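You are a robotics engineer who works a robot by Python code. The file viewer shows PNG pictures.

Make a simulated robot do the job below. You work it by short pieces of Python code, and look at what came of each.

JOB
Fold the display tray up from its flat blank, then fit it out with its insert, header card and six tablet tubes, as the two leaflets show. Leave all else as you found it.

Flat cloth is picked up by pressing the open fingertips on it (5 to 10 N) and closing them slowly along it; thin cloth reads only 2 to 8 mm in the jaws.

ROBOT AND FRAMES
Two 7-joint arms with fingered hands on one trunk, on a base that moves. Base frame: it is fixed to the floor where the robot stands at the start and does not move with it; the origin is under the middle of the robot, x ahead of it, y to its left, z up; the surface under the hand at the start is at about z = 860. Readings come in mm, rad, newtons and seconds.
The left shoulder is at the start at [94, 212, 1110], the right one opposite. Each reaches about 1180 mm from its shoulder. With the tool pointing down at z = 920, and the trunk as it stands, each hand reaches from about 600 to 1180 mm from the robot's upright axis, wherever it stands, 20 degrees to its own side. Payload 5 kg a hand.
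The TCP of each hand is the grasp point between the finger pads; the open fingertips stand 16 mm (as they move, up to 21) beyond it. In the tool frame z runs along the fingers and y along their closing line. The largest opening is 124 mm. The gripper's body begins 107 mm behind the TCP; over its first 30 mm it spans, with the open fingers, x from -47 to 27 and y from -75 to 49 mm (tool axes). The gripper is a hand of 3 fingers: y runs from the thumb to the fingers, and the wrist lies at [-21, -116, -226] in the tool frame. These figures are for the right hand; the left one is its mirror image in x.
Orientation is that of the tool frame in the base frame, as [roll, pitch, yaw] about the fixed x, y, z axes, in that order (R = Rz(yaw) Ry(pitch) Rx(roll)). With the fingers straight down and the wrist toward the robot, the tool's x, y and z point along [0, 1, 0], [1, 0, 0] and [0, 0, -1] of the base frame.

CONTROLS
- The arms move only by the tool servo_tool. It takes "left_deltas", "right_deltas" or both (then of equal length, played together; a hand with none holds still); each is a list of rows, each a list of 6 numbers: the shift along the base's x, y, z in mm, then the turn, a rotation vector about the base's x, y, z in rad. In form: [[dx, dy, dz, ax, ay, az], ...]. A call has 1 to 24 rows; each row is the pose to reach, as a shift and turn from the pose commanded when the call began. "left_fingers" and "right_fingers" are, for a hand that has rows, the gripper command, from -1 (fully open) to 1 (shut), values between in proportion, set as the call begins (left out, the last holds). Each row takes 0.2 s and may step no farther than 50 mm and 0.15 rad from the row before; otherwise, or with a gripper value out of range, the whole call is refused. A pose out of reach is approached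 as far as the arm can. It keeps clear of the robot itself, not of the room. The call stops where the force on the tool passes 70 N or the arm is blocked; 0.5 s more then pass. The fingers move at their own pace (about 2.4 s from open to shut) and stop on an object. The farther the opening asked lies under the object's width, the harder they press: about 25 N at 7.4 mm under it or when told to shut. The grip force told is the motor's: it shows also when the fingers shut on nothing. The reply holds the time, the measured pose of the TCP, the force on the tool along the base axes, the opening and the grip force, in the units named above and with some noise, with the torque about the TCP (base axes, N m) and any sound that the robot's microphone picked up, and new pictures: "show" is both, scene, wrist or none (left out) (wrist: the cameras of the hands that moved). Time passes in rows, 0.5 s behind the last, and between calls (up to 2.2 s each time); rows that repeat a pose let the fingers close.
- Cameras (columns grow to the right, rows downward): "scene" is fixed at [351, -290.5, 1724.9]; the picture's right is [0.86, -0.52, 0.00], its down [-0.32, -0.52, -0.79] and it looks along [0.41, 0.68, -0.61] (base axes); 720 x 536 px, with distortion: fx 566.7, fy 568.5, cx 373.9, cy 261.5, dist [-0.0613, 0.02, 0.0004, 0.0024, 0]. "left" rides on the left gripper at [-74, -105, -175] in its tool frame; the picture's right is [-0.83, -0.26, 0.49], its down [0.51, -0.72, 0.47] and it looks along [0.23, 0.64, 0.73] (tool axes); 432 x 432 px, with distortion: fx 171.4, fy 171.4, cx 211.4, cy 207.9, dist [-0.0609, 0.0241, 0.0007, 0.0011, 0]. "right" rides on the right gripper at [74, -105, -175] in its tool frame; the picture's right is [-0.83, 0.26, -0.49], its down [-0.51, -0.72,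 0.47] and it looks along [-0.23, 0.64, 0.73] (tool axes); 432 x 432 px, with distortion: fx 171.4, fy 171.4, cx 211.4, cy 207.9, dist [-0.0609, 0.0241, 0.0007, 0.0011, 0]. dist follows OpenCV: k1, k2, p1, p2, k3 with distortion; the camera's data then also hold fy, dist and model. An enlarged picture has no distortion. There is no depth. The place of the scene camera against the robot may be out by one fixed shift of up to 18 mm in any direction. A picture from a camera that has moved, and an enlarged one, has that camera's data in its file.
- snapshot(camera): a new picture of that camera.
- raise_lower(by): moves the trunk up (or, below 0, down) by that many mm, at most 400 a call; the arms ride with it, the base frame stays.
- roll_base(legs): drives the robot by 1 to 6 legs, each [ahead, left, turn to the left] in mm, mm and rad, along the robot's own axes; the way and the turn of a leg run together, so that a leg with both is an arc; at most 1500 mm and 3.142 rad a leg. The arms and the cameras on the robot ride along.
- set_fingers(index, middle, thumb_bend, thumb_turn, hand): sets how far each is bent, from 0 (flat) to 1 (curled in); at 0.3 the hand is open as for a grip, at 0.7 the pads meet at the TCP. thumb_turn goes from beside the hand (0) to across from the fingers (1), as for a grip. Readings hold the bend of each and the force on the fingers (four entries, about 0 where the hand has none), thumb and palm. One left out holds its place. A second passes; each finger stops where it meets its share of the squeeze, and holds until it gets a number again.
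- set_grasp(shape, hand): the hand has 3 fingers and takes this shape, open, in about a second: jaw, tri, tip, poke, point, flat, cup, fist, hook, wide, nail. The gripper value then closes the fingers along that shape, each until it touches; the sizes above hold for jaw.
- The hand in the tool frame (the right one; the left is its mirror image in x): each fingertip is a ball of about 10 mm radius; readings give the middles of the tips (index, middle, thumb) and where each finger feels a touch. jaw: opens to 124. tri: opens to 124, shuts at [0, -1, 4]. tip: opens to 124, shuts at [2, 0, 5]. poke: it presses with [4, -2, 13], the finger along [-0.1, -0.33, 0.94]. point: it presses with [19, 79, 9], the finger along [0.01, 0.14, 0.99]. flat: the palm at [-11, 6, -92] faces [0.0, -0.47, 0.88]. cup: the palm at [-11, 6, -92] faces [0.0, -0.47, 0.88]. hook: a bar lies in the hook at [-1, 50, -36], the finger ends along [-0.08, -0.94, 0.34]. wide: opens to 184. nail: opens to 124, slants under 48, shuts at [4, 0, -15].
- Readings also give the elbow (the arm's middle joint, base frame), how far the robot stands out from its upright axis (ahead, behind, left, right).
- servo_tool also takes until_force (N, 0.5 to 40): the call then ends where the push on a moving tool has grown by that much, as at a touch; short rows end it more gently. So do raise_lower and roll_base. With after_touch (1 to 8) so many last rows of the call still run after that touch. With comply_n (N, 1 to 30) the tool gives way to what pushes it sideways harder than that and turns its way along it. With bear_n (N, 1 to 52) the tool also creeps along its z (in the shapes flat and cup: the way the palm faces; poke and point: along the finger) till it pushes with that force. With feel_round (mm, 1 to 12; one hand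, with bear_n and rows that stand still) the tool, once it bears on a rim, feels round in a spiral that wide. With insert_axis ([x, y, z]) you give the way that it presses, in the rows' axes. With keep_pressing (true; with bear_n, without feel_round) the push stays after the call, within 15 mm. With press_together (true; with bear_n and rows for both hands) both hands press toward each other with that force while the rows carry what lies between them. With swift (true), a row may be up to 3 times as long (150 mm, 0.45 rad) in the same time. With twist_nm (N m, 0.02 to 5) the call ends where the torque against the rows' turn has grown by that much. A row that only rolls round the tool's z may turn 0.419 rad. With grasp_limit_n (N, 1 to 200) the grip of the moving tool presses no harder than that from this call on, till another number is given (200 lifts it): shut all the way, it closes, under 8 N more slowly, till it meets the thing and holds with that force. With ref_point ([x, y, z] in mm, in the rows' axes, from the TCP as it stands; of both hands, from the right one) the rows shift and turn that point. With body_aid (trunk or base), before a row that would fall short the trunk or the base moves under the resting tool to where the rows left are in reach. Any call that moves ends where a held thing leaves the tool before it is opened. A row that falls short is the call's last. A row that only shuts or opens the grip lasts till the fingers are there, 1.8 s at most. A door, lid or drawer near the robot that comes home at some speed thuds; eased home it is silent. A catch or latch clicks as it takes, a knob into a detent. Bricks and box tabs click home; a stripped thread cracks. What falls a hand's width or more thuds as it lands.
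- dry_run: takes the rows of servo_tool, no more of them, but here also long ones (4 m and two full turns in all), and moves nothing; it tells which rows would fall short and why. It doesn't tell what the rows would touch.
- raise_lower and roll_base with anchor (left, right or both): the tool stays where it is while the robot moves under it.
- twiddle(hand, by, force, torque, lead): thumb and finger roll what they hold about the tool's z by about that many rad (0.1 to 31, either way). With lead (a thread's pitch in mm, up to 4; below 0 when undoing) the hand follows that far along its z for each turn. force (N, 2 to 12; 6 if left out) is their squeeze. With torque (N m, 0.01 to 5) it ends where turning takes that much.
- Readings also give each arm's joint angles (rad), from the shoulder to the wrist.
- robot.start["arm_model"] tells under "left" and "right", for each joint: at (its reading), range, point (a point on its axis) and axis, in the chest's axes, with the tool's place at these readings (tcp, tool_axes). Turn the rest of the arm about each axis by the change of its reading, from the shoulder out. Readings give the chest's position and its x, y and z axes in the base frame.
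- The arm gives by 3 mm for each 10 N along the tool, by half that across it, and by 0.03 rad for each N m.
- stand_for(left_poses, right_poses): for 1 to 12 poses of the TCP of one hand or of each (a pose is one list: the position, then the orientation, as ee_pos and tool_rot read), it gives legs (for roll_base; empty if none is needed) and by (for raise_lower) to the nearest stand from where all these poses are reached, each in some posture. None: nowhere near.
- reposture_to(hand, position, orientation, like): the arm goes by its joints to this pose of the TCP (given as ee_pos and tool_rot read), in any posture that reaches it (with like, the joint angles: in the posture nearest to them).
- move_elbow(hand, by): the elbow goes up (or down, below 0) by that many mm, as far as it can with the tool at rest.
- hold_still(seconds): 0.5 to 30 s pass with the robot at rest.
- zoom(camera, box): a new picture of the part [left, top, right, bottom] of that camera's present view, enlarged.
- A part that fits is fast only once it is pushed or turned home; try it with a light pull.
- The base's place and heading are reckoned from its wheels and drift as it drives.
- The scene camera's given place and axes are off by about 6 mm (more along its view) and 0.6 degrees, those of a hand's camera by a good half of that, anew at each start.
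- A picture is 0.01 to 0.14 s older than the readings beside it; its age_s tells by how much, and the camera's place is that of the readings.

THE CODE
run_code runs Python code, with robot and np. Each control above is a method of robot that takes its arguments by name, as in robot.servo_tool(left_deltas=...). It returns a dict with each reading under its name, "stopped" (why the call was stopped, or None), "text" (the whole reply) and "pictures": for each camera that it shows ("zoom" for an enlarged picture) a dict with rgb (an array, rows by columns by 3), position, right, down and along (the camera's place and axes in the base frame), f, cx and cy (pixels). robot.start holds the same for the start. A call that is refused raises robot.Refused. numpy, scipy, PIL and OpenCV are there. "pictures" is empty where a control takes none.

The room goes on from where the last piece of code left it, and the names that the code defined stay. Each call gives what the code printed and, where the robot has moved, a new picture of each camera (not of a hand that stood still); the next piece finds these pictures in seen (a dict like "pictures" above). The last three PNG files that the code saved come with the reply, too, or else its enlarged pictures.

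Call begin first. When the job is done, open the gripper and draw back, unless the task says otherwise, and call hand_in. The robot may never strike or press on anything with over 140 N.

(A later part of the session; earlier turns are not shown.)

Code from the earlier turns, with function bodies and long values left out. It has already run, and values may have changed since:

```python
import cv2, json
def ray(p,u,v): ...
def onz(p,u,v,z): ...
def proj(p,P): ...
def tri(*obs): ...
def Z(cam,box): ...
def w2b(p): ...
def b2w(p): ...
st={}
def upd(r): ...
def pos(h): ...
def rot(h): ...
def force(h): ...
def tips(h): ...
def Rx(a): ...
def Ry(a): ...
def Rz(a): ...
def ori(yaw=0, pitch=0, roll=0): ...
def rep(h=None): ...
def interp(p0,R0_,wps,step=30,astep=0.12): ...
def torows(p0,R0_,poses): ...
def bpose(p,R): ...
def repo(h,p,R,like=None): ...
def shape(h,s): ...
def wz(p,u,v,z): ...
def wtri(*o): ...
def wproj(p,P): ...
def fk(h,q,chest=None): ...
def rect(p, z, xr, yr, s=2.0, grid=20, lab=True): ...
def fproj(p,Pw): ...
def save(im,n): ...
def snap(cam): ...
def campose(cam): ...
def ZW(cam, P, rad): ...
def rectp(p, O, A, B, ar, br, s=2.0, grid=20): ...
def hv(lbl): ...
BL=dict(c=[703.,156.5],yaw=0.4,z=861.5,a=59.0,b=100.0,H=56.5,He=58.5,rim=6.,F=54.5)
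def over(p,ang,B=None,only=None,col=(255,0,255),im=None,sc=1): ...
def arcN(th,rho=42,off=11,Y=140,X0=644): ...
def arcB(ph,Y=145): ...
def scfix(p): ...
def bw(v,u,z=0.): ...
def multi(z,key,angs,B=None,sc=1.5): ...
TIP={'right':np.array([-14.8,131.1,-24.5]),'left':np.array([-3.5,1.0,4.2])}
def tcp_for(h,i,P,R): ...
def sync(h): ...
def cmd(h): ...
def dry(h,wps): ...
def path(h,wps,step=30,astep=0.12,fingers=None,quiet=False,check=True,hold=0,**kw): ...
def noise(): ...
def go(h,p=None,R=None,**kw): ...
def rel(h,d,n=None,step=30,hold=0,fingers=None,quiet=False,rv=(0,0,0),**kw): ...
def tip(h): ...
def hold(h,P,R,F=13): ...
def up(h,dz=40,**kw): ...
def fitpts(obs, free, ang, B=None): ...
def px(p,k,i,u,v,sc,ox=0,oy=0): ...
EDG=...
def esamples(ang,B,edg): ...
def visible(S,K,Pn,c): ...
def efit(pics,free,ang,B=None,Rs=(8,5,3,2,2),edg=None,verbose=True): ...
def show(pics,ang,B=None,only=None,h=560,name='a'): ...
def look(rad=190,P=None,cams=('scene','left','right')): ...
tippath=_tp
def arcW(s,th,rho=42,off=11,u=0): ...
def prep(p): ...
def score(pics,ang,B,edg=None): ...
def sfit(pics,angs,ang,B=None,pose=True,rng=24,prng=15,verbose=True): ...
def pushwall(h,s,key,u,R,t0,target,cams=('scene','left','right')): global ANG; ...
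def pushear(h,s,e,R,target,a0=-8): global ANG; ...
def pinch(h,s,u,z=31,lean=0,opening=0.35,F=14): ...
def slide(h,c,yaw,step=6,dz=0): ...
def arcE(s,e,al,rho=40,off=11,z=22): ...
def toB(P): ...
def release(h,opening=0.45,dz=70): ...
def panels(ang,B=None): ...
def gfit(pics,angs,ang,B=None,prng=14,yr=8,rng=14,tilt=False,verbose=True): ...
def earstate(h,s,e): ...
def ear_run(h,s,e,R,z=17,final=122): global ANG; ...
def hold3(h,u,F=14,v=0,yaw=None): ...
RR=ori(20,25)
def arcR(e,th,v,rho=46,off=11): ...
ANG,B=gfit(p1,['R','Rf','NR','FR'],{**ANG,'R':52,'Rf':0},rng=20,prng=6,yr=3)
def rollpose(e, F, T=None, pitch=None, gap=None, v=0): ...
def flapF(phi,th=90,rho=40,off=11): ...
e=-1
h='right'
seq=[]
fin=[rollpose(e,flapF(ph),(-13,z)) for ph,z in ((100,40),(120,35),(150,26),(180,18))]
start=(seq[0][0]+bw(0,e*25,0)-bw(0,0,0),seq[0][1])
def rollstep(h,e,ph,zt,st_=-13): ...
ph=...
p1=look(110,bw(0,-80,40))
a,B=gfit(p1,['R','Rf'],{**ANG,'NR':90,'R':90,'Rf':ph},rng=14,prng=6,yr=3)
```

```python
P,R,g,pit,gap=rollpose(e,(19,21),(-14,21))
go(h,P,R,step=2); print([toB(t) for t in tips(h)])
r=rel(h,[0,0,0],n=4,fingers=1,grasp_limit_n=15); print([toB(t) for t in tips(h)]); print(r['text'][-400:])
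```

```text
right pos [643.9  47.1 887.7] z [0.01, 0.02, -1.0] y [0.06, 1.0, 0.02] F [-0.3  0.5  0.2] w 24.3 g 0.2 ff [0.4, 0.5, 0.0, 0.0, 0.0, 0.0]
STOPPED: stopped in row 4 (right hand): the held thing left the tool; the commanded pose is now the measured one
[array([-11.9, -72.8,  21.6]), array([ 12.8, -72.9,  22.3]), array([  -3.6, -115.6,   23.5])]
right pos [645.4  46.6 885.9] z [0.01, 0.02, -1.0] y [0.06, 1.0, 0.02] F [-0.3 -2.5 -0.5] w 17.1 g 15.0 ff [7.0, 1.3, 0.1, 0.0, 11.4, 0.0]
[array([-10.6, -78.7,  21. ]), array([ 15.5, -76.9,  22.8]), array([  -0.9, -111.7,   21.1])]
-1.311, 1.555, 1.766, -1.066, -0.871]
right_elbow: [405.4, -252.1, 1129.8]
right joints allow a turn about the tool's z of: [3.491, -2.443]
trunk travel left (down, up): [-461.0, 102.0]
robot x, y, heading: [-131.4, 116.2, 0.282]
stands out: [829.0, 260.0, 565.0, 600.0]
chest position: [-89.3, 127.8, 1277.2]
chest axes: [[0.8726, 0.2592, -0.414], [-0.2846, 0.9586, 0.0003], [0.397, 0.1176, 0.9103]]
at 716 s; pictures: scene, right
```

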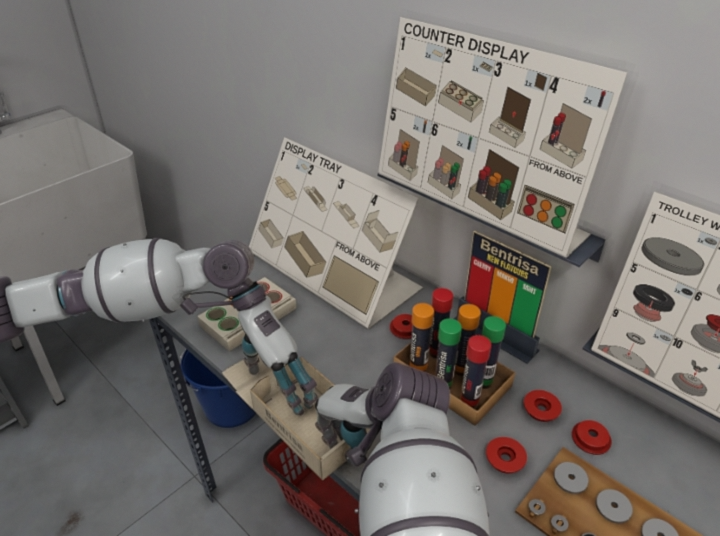

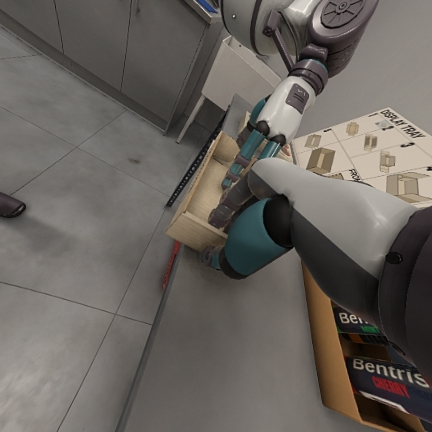

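```python
z1=ZW('left',bw(0,-92,15),70); z2=scfix(ZW('scene',bw(-30,-95,30),50)); z3=ZW('right',bw(-30,-98,30),50)
save(np.hstack([cv2.resize(z['rgb'],(int(z['rgb'].shape[1]*600/z['rgb'].shape[0]),600),interpolation=cv2.INTER_CUBIC) for z in (z1,z2,z3)]),'a')
print([k for k in st if 'touch' in k or 'sound' in k]); print(r['text'][:1200])
```

```text
['left_touch', 'right_touch']
time: 715.5
left_ee_pos: [562.0, 419.8, 876.6]
left_tool_rot: [3.119, -0.01, 0.305]
left_ft_force: [0.3, 1.8, 15.6]
left_mean force: [-0.11, 0.71, 14.87]
left_still pressing with: 15
left_ft_torque: [-0.51, -0.25, 0.05]
left_gripper_width: 111.0
left_grasp_force: 0.1
left_shape: jaw
left_bend: [0.31, 0.3, 0.38, 0.97]
left_finger forces: [0.1, 11.3, 0.0, 0.0, 3.6, 0.1]
left_fingertips: [[-7.8, 68.8, 4.7], [15.7, 71.6, 4.7], [-0.9, -69.3, 1.2]]
left_touch: [-, [11.5, 75.1, 15.3], [-6.1, -77.0, 12.3]]
left_joint angles: [1.395, 0.628, -0.99, 1.489, 1.588, -1.271, -0.918]
left_elbow: [124.8, 683.2, 1054.1]
right_ee_pos: [605.6, 228.0, 885.9]
right_tool_rot: [3.118, 0.008, -2.911]
right_ft_force: [0.4, -2.5, -0.5]
right_mean force: [0.38, -0.7, 0.08]
right_ft_torque: [0.03, -0.03, -0.05]
right_gripper_width: 17.1
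right_grasp_force: 15.0
right_shape: jaw
right_bend: [0.67, 0.66, 0.65, 1.0]
right_finger forces: [7.0, 1.3, 0.1, 0.0, 11.4, 0.0]
right_fingertips: [[9.2, 15.4, 4.2], [-16.9, 17.4, 2.6], [-0.6, -17.6, 3.4]]
right_touch: [[8.8, 8.9, 6.0], [-16.3, 8.5, 5.7], [0.0, -8.8, 3.0]]
right_joint angles: [1.597, 0.742, -1.311, 1.555, 1.766, -1.066, -0.871]
right_elbow: [405.4, -252.1, 112
at 718 s; pictures: a.png
```

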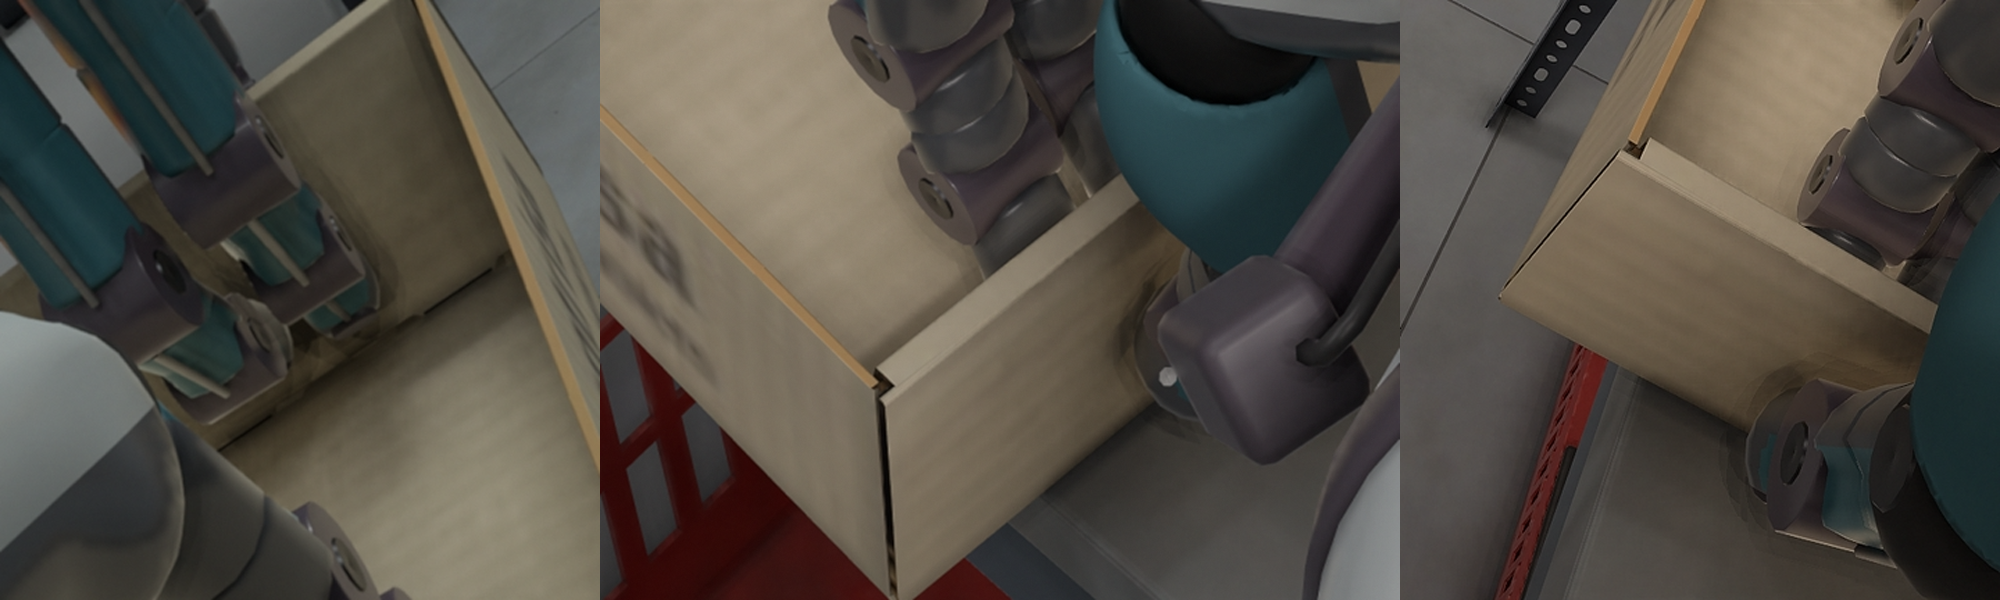

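```python
r=rel(h,[0,0,0],n=5,fingers=1,grasp_limit_n=25); print([toB(t) for t in tips(h)]); print([l for l in r['text'].split('\n') if ':' not in l or 'sound' in l])
z1=ZW('left',bw(0,-92,15),70); save(cv2.resize(z1['rgb'],(600,600),interpolation=cv2.INTER_CUBIC),'a')
```

```text
right pos [644.   44.4 886.8] z [0.01, 0.02, -1.0] y [0.06, 1.0, 0.02] F [ 0.  -7.3 -0.1] w 9.0 g 25.3 ff [9.9, 2.1, 0.0, 0.0, 19.0, 0.1]
[array([-11.6, -86.7,  21.8]), array([ 12. , -84.9,  24.5]), array([  -3.1, -108.7,   23.7])]
[]
at 722 s; pictures: scene, right, a.png
```

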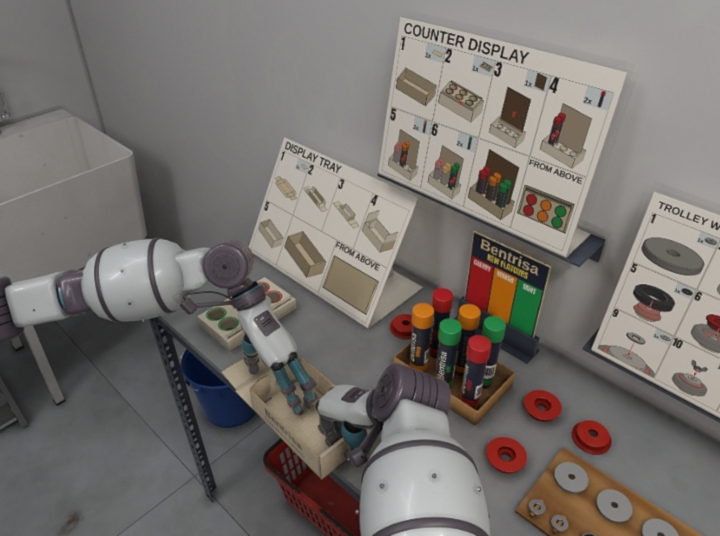

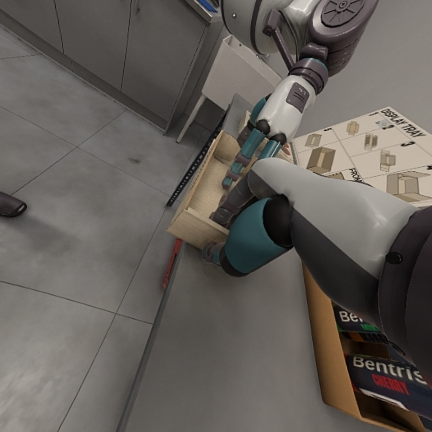

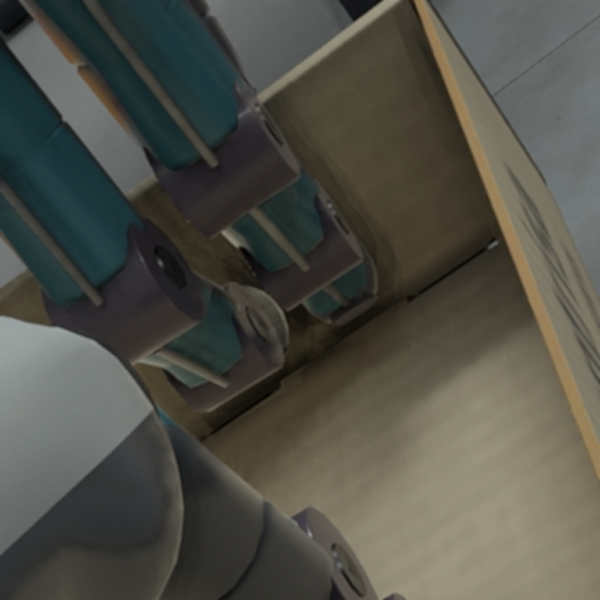

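```python
for i in range(3):
    r=rel(h,[0,-1.5,0],n=2,hold=1); print([toB(t) for t in tips(h)], st['right_touch'])
    if force(h)[1]>1: break
print(r['text'].split('right_joint angles')[1])
z1=ZW('left',bw(0,-92,10),55); save(cv2.resize(z1['rgb'],(700,700),interpolation=cv2.INTER_CUBIC),'a')
```

```text
right pos [643.9  44.2 886.9] z [0.01, 0.02, -1.0] y [0.06, 1.0, 0.02] F [-1.  -4.6  1.6] w 8.9 g 24.8 ff [10.0, 3.6, 0.0, 0.1, 18.1, 0.0]
[array([-11.2, -87.3,  21.4]), array([ 11.8, -87.5,  24. ]), array([  -3.2, -108.9,   23.8])] [[7.6, 2.3, 4.0], [-15.2, 3.2, 1.5], [0.1, -3.5, 2.5]]
right pos [644.9  43.6 886.8] z [0.01, 0.02, -1.0] y [0.06, 1.0, 0.02] F [-0.8 -1.4  0.5] w 7.9 g 25.1 ff [11.7, 5.8, 0.0, 0.0, 19.6, 0.1]
[array([-10. , -87.4,  22.3]), array([ 13.8, -87. ,  25.4]), array([  -2.6, -107.8,   23.6])] [[7.6, 3.1, 3.6], [-15.3, 3.3, 1.3], [0.0, -3.9, 2.3]]
right pos [645.   43.5 886.9] z [0.01, 0.02, -1.0] y [0.06, 1.0, 0.02] F [-1.4 -1.6 -0.2] w 7.7 g 25.8 ff [11.9, 5.9, 0.1, 0.0, 19.3, 0.1]
[array([ -9.8, -87.5,  22.4]), array([ 13.5, -86.2,  24.8]), array([  -2.5, -108. ,   23.7])] [[7.3, 2.4, 4.2], [-15.6, 3.4, 0.7], [-0.1, -3.5, 2.9]]
: [1.595, 0.745, -1.309, 1.552, 1.772, -1.072, -0.876]
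right_elbow: [410.3, -254.7, 1128.9]
right joints allow a turn about the tool's z of: [3.491, -2.443]
trunk travel left (down, up): [-461.0, 102.0]
robot x, y, heading: [-131.4, 116.3, 0.282]
stands out: [830.0, 260.0, 565.0, 601.0]
chest position: [-89.7, 129.2, 1277.0]
chest axes: [[0.8726, 0.2592, -0.4141], [-0.2847, 0.9586, 0.0], [0.3969, 0.1179, 0.9103]]
at 728 s; pictures: scene, a.png
```

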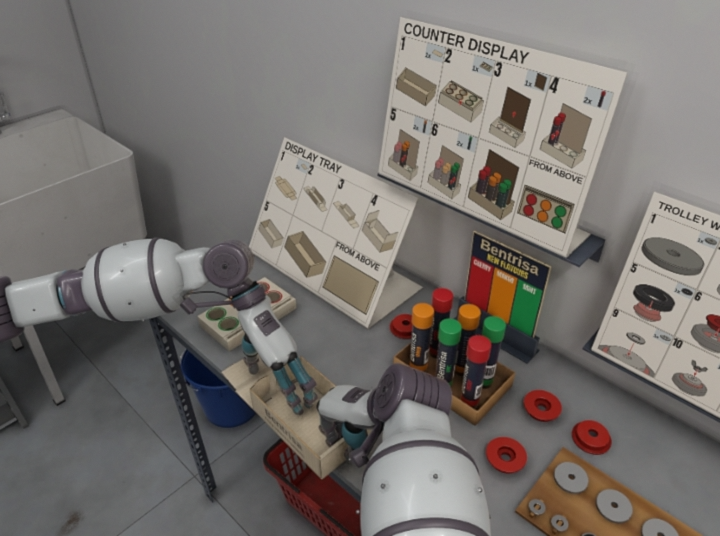

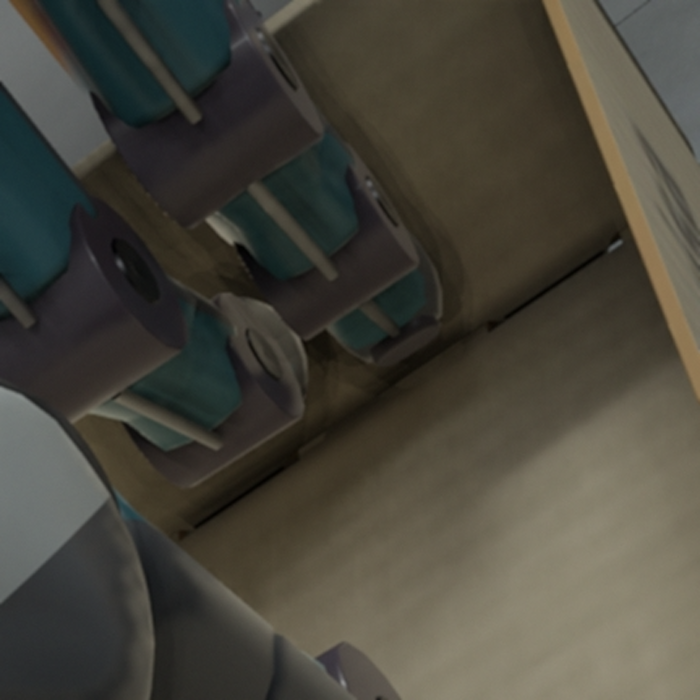

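```python
r=rel(h,[0,3,0],n=5,fingers=0.55); print([toB(t) for t in tips(h)])
z1=ZW('left',bw(0,-92,10),60); z2=scfix(ZW('scene',bw(-30,-95,30),50))
save(np.hstack([cv2.resize(z['rgb'],(int(z['rgb'].shape[1]*600/z['rgb'].shape[0]),600),interpolation=cv2.INTER_CUBIC) for z in (z1,z2)]),'a')
```

```text
right pos [644.2  45.6 887. ] z [0.01, 0.02, -1.0] y [0.06, 1.0, 0.02] F [-0.4 -0.5 -1.2] w 27.8 g 0.1 ff [0.0, 0.0, 0.0, 0.0, 0.0, 0.0]
[array([-11.6, -71.7,  20.8]), array([ 13.1, -72.4,  21.7]), array([  -2.8, -120.8,   22.2])]
at 733 s; pictures: scene, right, a.png
```

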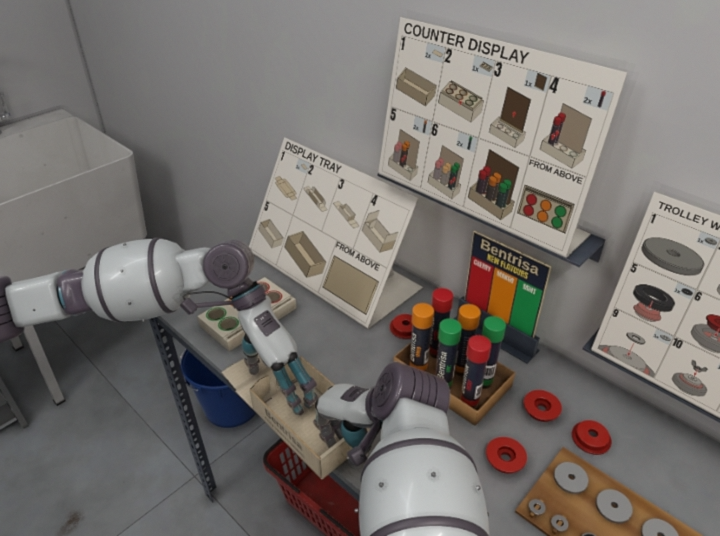

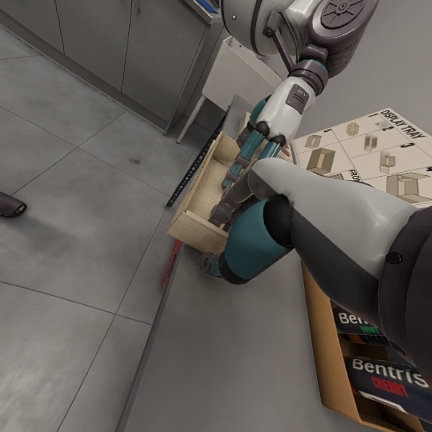

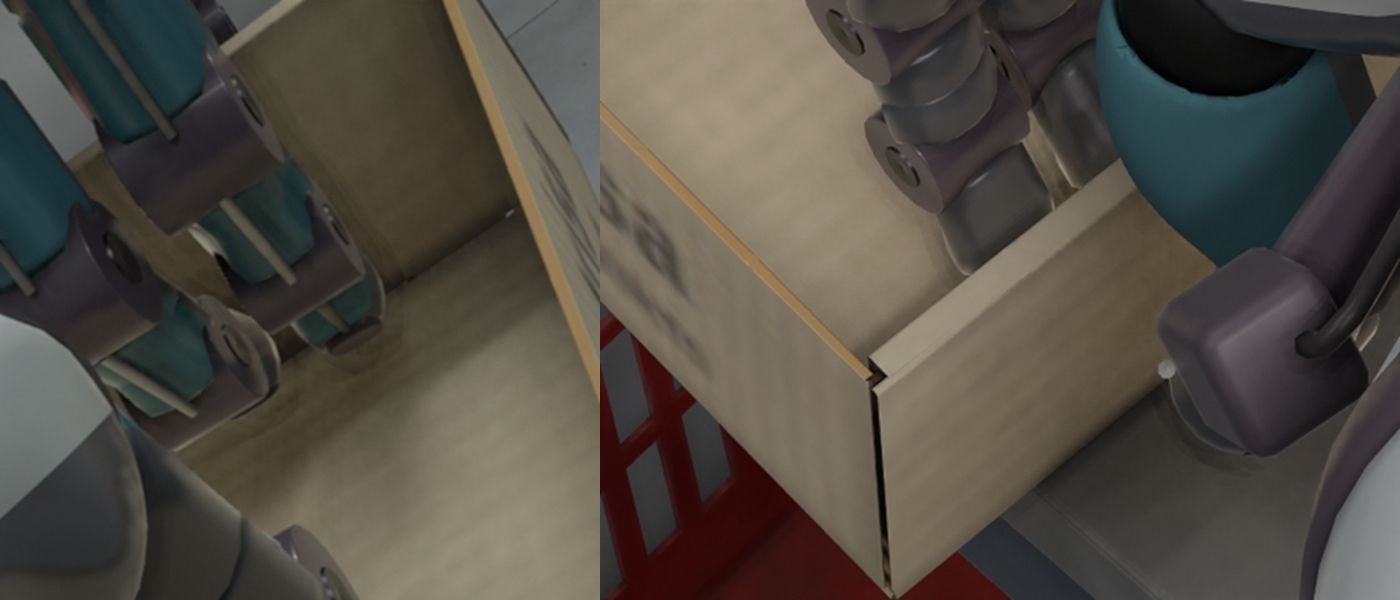

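```python
up('right',80,step=12)
go('right',[640,-120,985],ori(60),quiet=True)
z1=ZW('left',bw(0,-92,25),80); z2=scfix(ZW('scene',bw(0,-95,30),70)); z3=ZW('right',bw(0,-95,30),80)
def strip(zs,h=560,name='a'): save(np.hstack([cv2.resize(z['rgb'],(int(z['rgb'].shape[1]*h/z['rgb'].shape[0]),h),interpolation=cv2.INTER_CUBIC) for z in zs]),name)
strip([z1,z2,z3])
```

```text
at 740 s; pictures: scene, right, a.png
```

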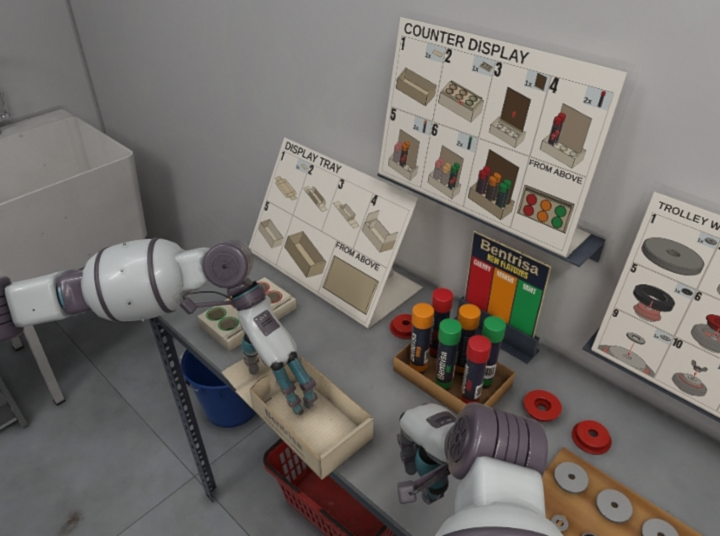

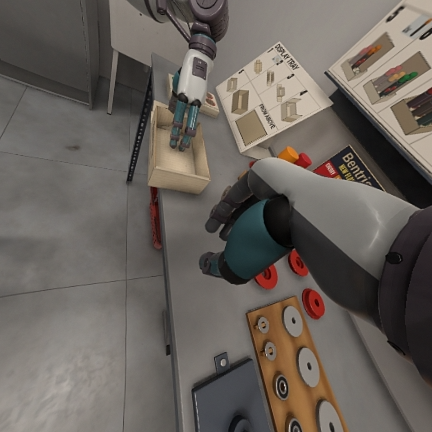

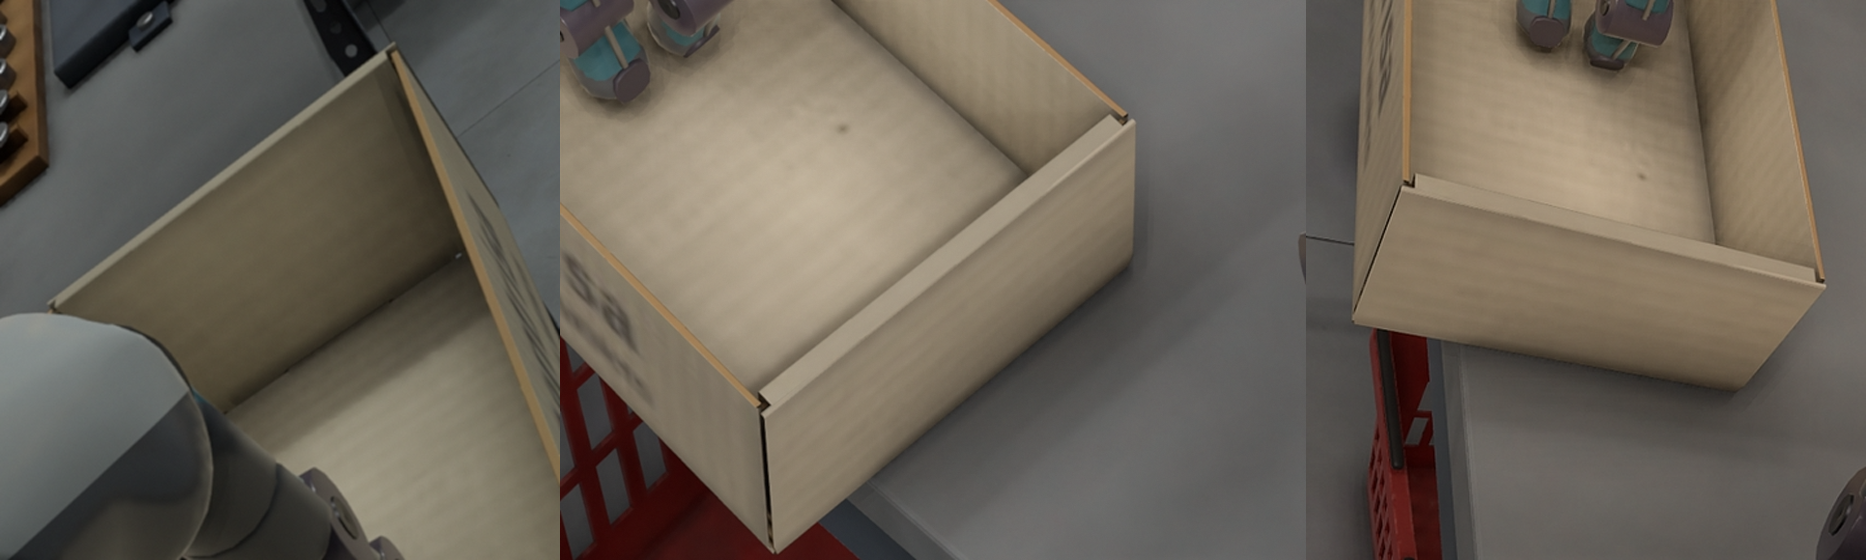

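```python
ANG.update(R=90,Rf=180,NR=90,FR=90,N=88,F=88)
for k in('NR','FR','s2','s3'): EDG.pop(k,None)
EDG['R']=[(0,1),(1,2),(2,3),(3,0)]; EDG['Rf']=[(0,1)]
BL.update(c=[651.8,139.5],yaw=-3,He=57.5,rim=5.,b=99.5)
sync('left'); slide('left',[653,136],3)
up('left',95,step=12)
go('left',[660,330,985],ori(-45),quiet=True)
rel('right',[0,0,0],n=8,fingers=-1,quiet=True)
hold3('right',-32,F=15,v=6,yaw=BL['yaw']+86)
shape('left','point'); upd(robot.hold_still(seconds=1.0)); TIP['left']=np.array(st['left_fingertips'][0]); print(st['left_fingertips'])
p=look(170,bw(0,60,20)); ANG,B=gfit(p,['N','F','NL','FL'],ANG,rng=14,prng=10,yr=6); BL.update(B); show(p,ANG,h=450)
```

```text
left pos [648.  241.7 875.1] z [0.01, -0.03, -1.0] y [0.12, -0.99, 0.03] F [ 2.3  3.3 14.7] w 113.1 g 0.0 ff [0.1, 11.9, 0.1, 0.0, 2.6, 0.1]
right pos [653.6  34.1 874.4] z [0.01, 0.04, -1.0] y [0.02, 1.0, 0.04] F [-0.8 -3.4 16. ] w 117.8 g 0.1 ff [0.1, 15.7, 0.0, 0.0, 0.8, 0.0]
[array([ -8.8, -31.4,  12.3]), array([ 16.5, -31.8,  11.6]), array([  -9.6, -173.5,    8.4])]
[[-18.5, 77.8, -0.2], [12.9, -7.8, -69.5], [-22.7, 37.7, -32.1]]
c [651.5 140.2] yaw -2.9 {'N': 90.5, 'F': 86.2, 'NL': 73.1, 'FL': 80.1}  score 8195
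at 769 s; pictures: scene, right, left, a.png
```

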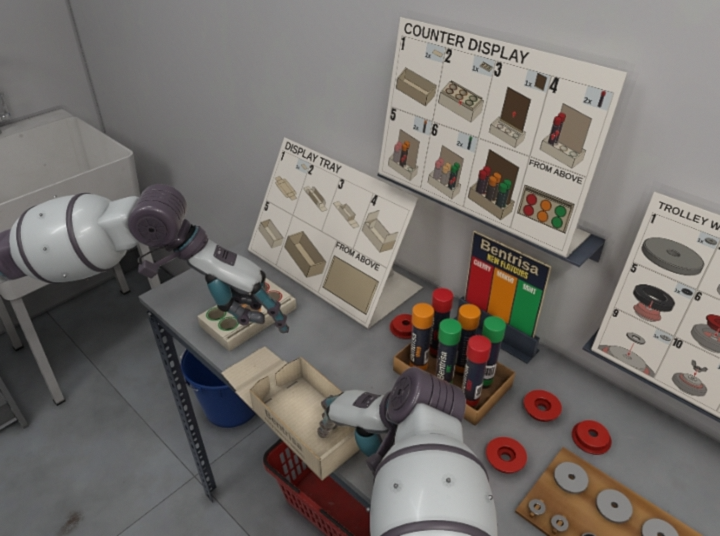

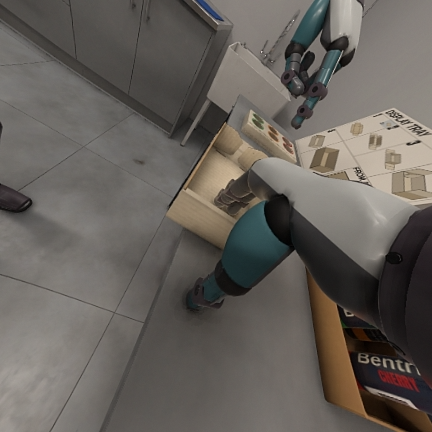

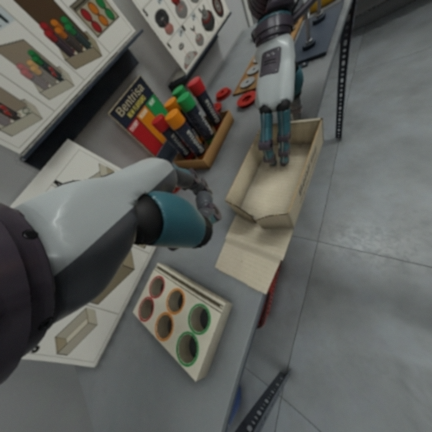

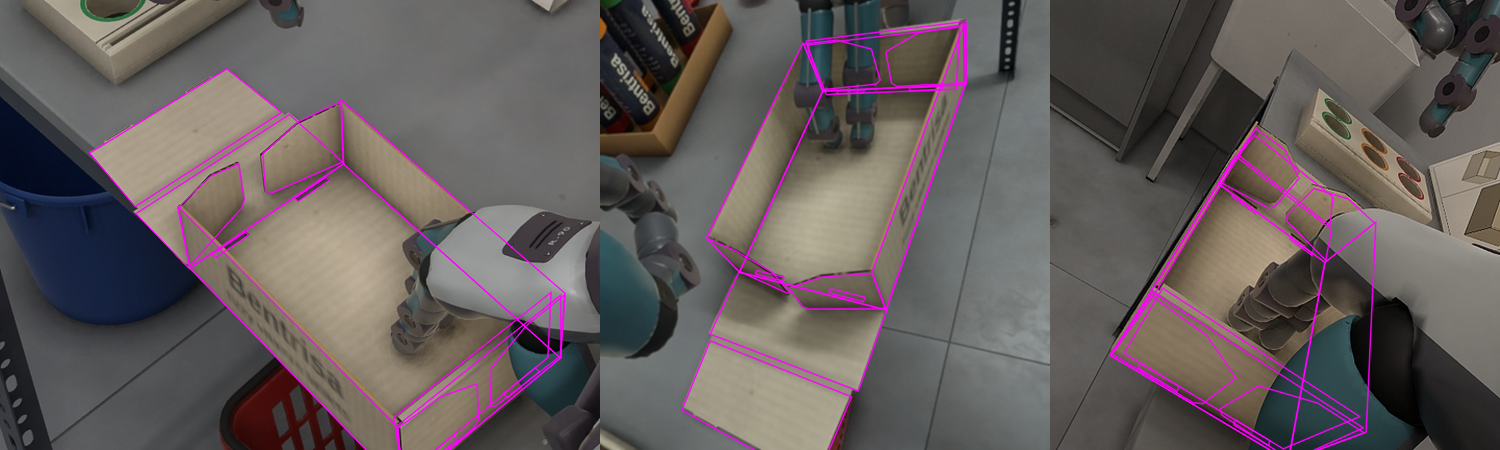

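```python
RL=ori(-84,14)
for s,fin_ in ((1,124),(-1,124)):
    tippath('left',[bw(s*24,142,100),bw(s*24,142,20)],RL,step=20,quiet=True)
    for t in (68,80,92,104,115,fin_):
        tippath('left',[arcE(s,1,t,z=20,rho=38)],RL,step=3,quiet=True); f=st['left_finger forces'][:2]; print(t,f,end='; ')
        if max(f)>3.5: print('stiff'); break
    upd(robot.hold_still(seconds=0.5))
    tippath('left',[arcE(s,1,t,z=20,rho=38) for t in (112,100,88,78)]+[bw(s*22,135,20),bw(s*22,140,90)],RL,step=8,quiet=True)
go('left',[660,330,985],ori(-45),quiet=True)
p=look(170,bw(0,60,20)); ANG,B=gfit(p,['N','F','NL','FL'],{**ANG,'NL':86,'FL':88},rng=14,prng=8,yr=4); BL.update(B); show(p,ANG,h=400)
```

```text
68 [0.0, 0.0]; 80 [0.0, 0.0]; 92 [0.1, 0.0]; 104 [0.3, 0.0]; 115 [0.2, 0.0]; 124 [0.4, 0.1]; 68 [0.0, 0.0]; 80 [0.1, 0.0]; 92 [0.1, 0.0]; 104 [0.2, 0.0]; 115 [0.2, 0.0]; 124 [0.3, 0.0]; c [651.5 139.6] yaw -2.9 {'N': 90.6, 'F': 84.9, 'NL': 92.3, 'FL': 95.0}  score 8484
at 811 s; pictures: scene, a.png
```

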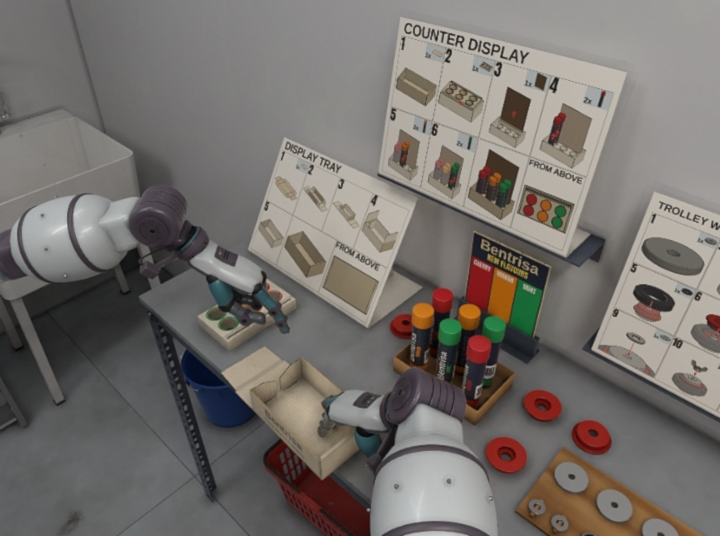

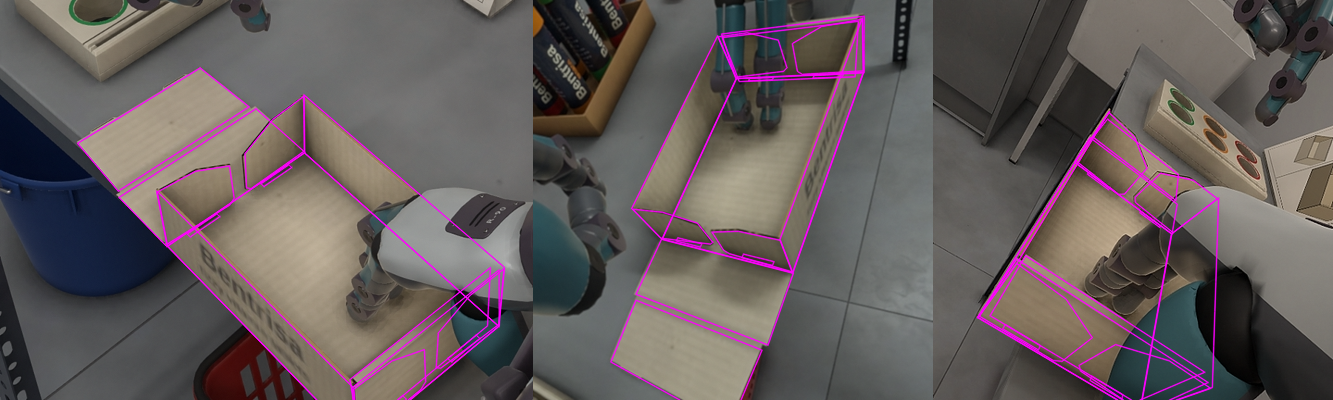

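```python
rel('right',[0,0,0],n=6,bear_n=6,keep_pressing=True,quiet=True)
RL=ori(-90,14)
tippath('left',[bw(84,88,100),bw(84,88,15)],RL,step=20,quiet=True)
for v in (70,64,58):
    tippath('left',[bw(v,88,15)],RL,step=2,quiet=True); print(v,st['left_finger forces'][:2],end='; ')
tippath('left',[bw(80,88,15),bw(84,88,100)],RL,step=12,quiet=True)
go('left',[660,330,985],ori(-45),quiet=True)
rel('right',[0,0,0],n=8,bear_n=14,keep_pressing=True,quiet=True)
BL.update(c=[648,139],yaw=3)
p=look(170,bw(0,60,20)); ANG,B=gfit(p,['N','F','NL','FL'],ANG,rng=10,prng=8,yr=5); BL.update(B); show(p,ANG,h=400)
```

```text
70 [0.4, 0.1]; 64 [1.1, 0.0]; 58 [2.0, 0.1]; c [646.5 138.2] yaw 0.3 {'N': 92.0, 'F': 88.7, 'NL': 93.0, 'FL': 93.8}  score 8548
at 826 s; pictures: scene, right, left, a.png
```

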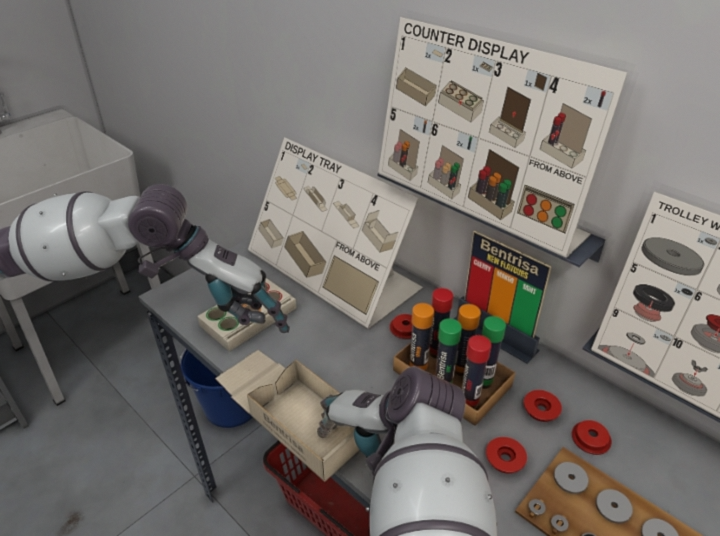

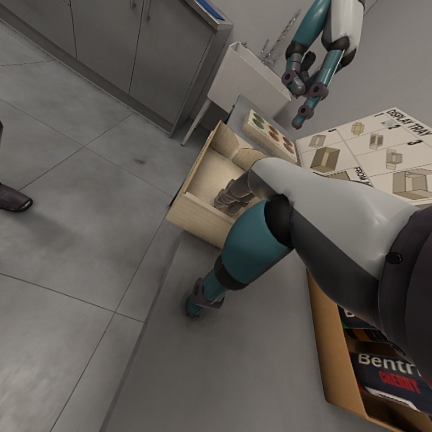

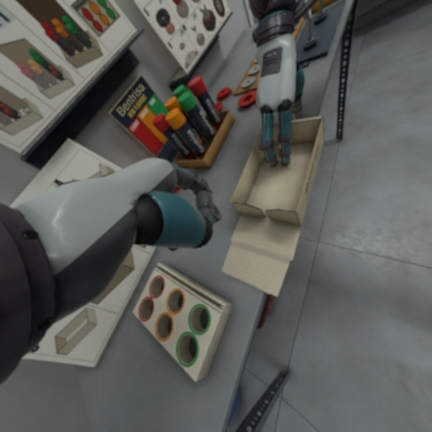

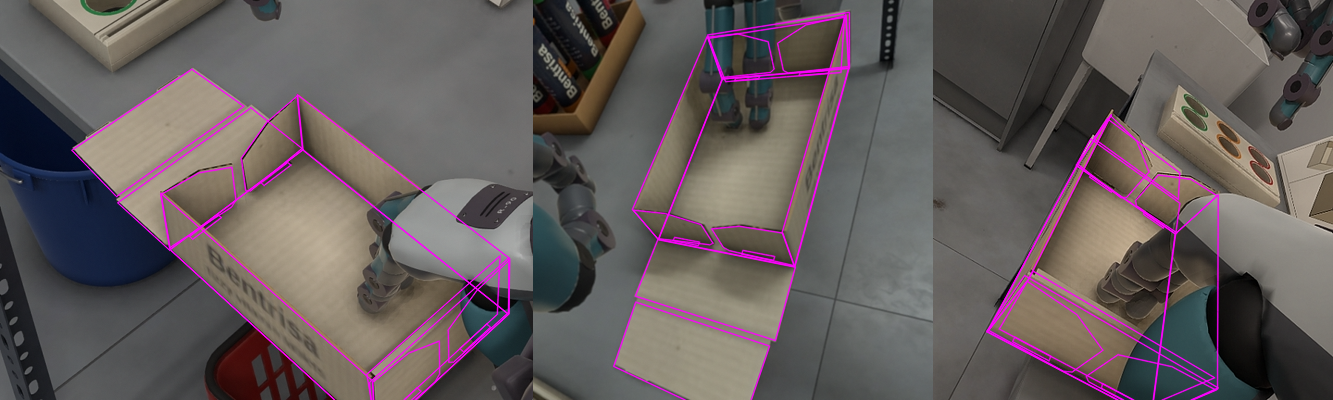

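```python
go('left',[540,400,980],ori(-25,10),quiet=True)
shape('left','flat'); upd(robot.hold_still(seconds=1.0)); print(st['left_fingertips'])
TIP['left']=np.array(st['left_fingertips'][1])
RL=ori(-20,25)
P=arcR(1,0,-47); print(P)
tippath('left',[[545,P[1]+15,920],[550,P[1]+15,836]],RL,step=20,quiet=True)
tippath('left',[[P[0],P[1],836]],RL,step=10,until_force=4); print(tips('left'))
if not st['stopped']:
  for t in (-5,10,25,40,55,70,82,88,93):
    tippath('left',[arcR(1,t,-47)],RL,step=3,quiet=True); f=st['left_finger forces'][:2]; print(t,f,end='; ')
    if max(f)>3.5: print('stiff'); break
p1=look(150,bw(0,90,40)); a,B=gfit(p1,['L','Lf'],{**ANG,'L':t,'Lf':0},rng=16,prng=8,yr=4); show(p1,a,B,h=450)
```

```text
[[-16.0, 119.3, -31.2], [15.7, 130.7, -23.1], [-53.6, 68.5, -58.2]]
[598.7 282.9 850. ]
left pos [491.8 304.  759.5] z [0.39, -0.15, -0.91] y [0.85, -0.31, 0.42] F [0.1 0.9 0.4] w 119.0 g 0.0 ff [0.0, 0.1, 0.1, 0.1, 0.0, 0.1]
[[575.6 256.3 838. ]
 [599.5 281.3 835.4]
 [510.1 243.1 841.1]]
-5 [0.1, 0.3]; 10 [0.0, 1.4]; 25 [0.0, 1.6]; 40 [0.1, 1.1]; 55 [0.0, 1.0]; 70 [0.1, 1.0]; 82 [0.0, 0.9]; 88 [0.0, 1.7]; 93 [0.1, 4.5]; stiff
c [647.  140.6] yaw -0.7 {'L': 92.0, 'Lf': -1.0}  score 6234
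at 850 s; pictures: scene, right, left, a.png
```

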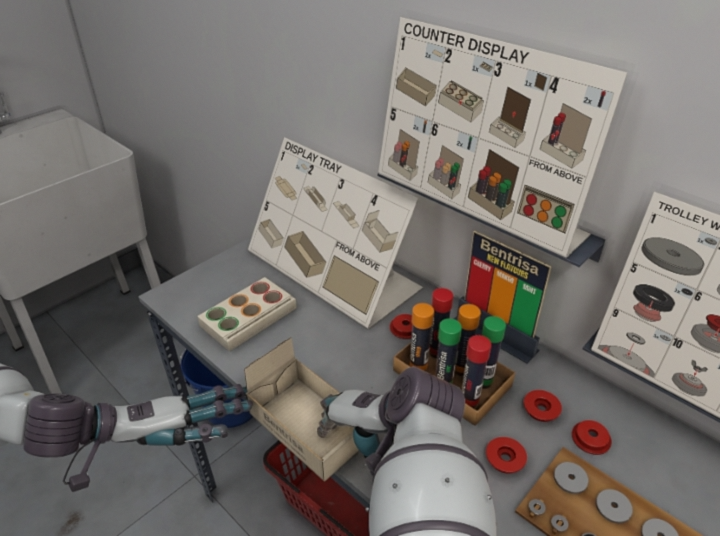

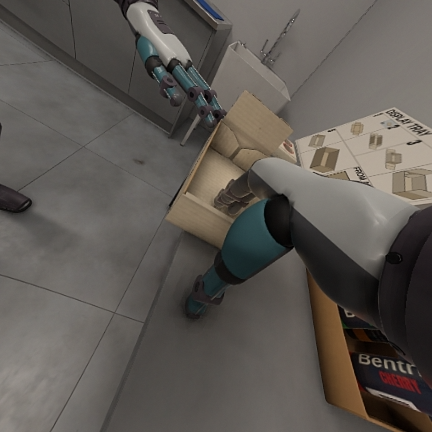

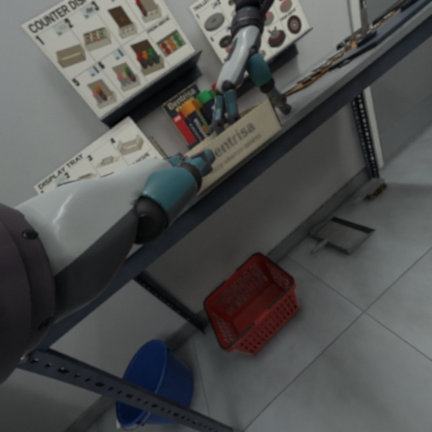

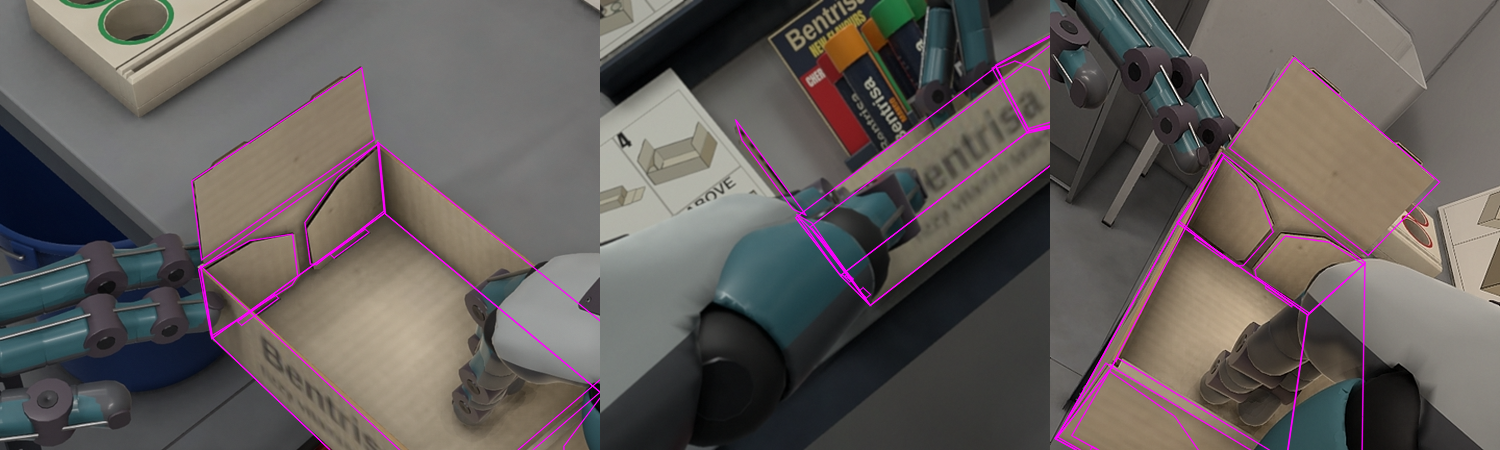

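```python
tippath('left',[arcR(1,t,-47) for t in (85,70,55,45)]+[arcR(1,45,-47)+[-35,12,0]],RL,step=4,quiet=True)
tippath('left',[[555,340,920],[560,380,1020]],RL,quiet=True)
go('left',[620,420,1000],ori(-55,0),quiet=True)
shape('left','jaw'); upd(robot.hold_still(seconds=1.0))
p1=look(170,bw(0,80,40)); ANG,B=gfit(p1,['L','Lf','N','F'],{**ANG,'L':62,'Lf':0},rng=10,prng=6,yr=3); BL.update(B)
e=1;h='left'
seq=[]
for th in (54,62,70,80,89): seq.append(rollpose(e,flapF(0,th),pitch=25,gap=70))
for ph in (12,25,40,55,70,85): seq.append(rollpose(e,flapF(ph,90),pitch=25,gap=70))
fin=[rollpose(e,flapF(ph),(-13,z)) for ph,z in ((100,40),(120,35),(150,26),(180,18))]
start=(seq[0][0]+bw(0,e*13,0)-bw(0,0,0),seq[0][1])
t_=dry(h,[(start[0]+[0,0,60],start[1]),start]+[s_[:2] for s_ in seq+fin]); print(t_); assert 'every row' in t_ and 54<ANG['L']<70
path(h,[(start[0]+[0,0,70],start[1])],fingers=seq[0][2],quiet=True,hold=2); go(h,*start,step=15,quiet=True)
for s_ in seq:
    go(h,s_[0],s_[1],step=3.5,quiet=True); f=st[h+'_finger forces']; print(f[:2],f[4],end='; ')
    if max(f)>6: print('stiff'); break
p1=look(130,bw(0,80,50)); a,B=gfit(p1,['L','Lf'],{**ANG,'L':89,'Lf':85},rng=14,prng=6,yr=3); show(p1,a,B,h=450)
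```

```text
c [648.2 138.9] yaw 0.2 {'L': 57.6, 'Lf': 3.5, 'N': 90.6, 'F': 87.9}  score 8231
every row is in reach
left fingertips at the last pose, as now bent (base frame): [[563.0, 339.0, 878.0], [587.0, 345.0, 878.0], [530.0, 479.0, 883.0]]
[0.1, 0.1] 0.0; [0.0, 0.1] 0.1; [0.0, 0.1] 0.0; [0.1, 0.2] 0.1; [0.1, 0.3] 0.0; [0.0, 0.3] 0.0; [0.5, 0.6] 0.0; [1.3, 0.0] 0.0; [1.0, 0.0] 0.1; [0.0, 0.9] 0.0; [0.1, 1.0] 0.0; c [647.8 142.8] yaw 0.6 {'L': 95.6, 'Lf': 75.1}  score 4914
at 886 s; pictures: scene, left, a.png
```

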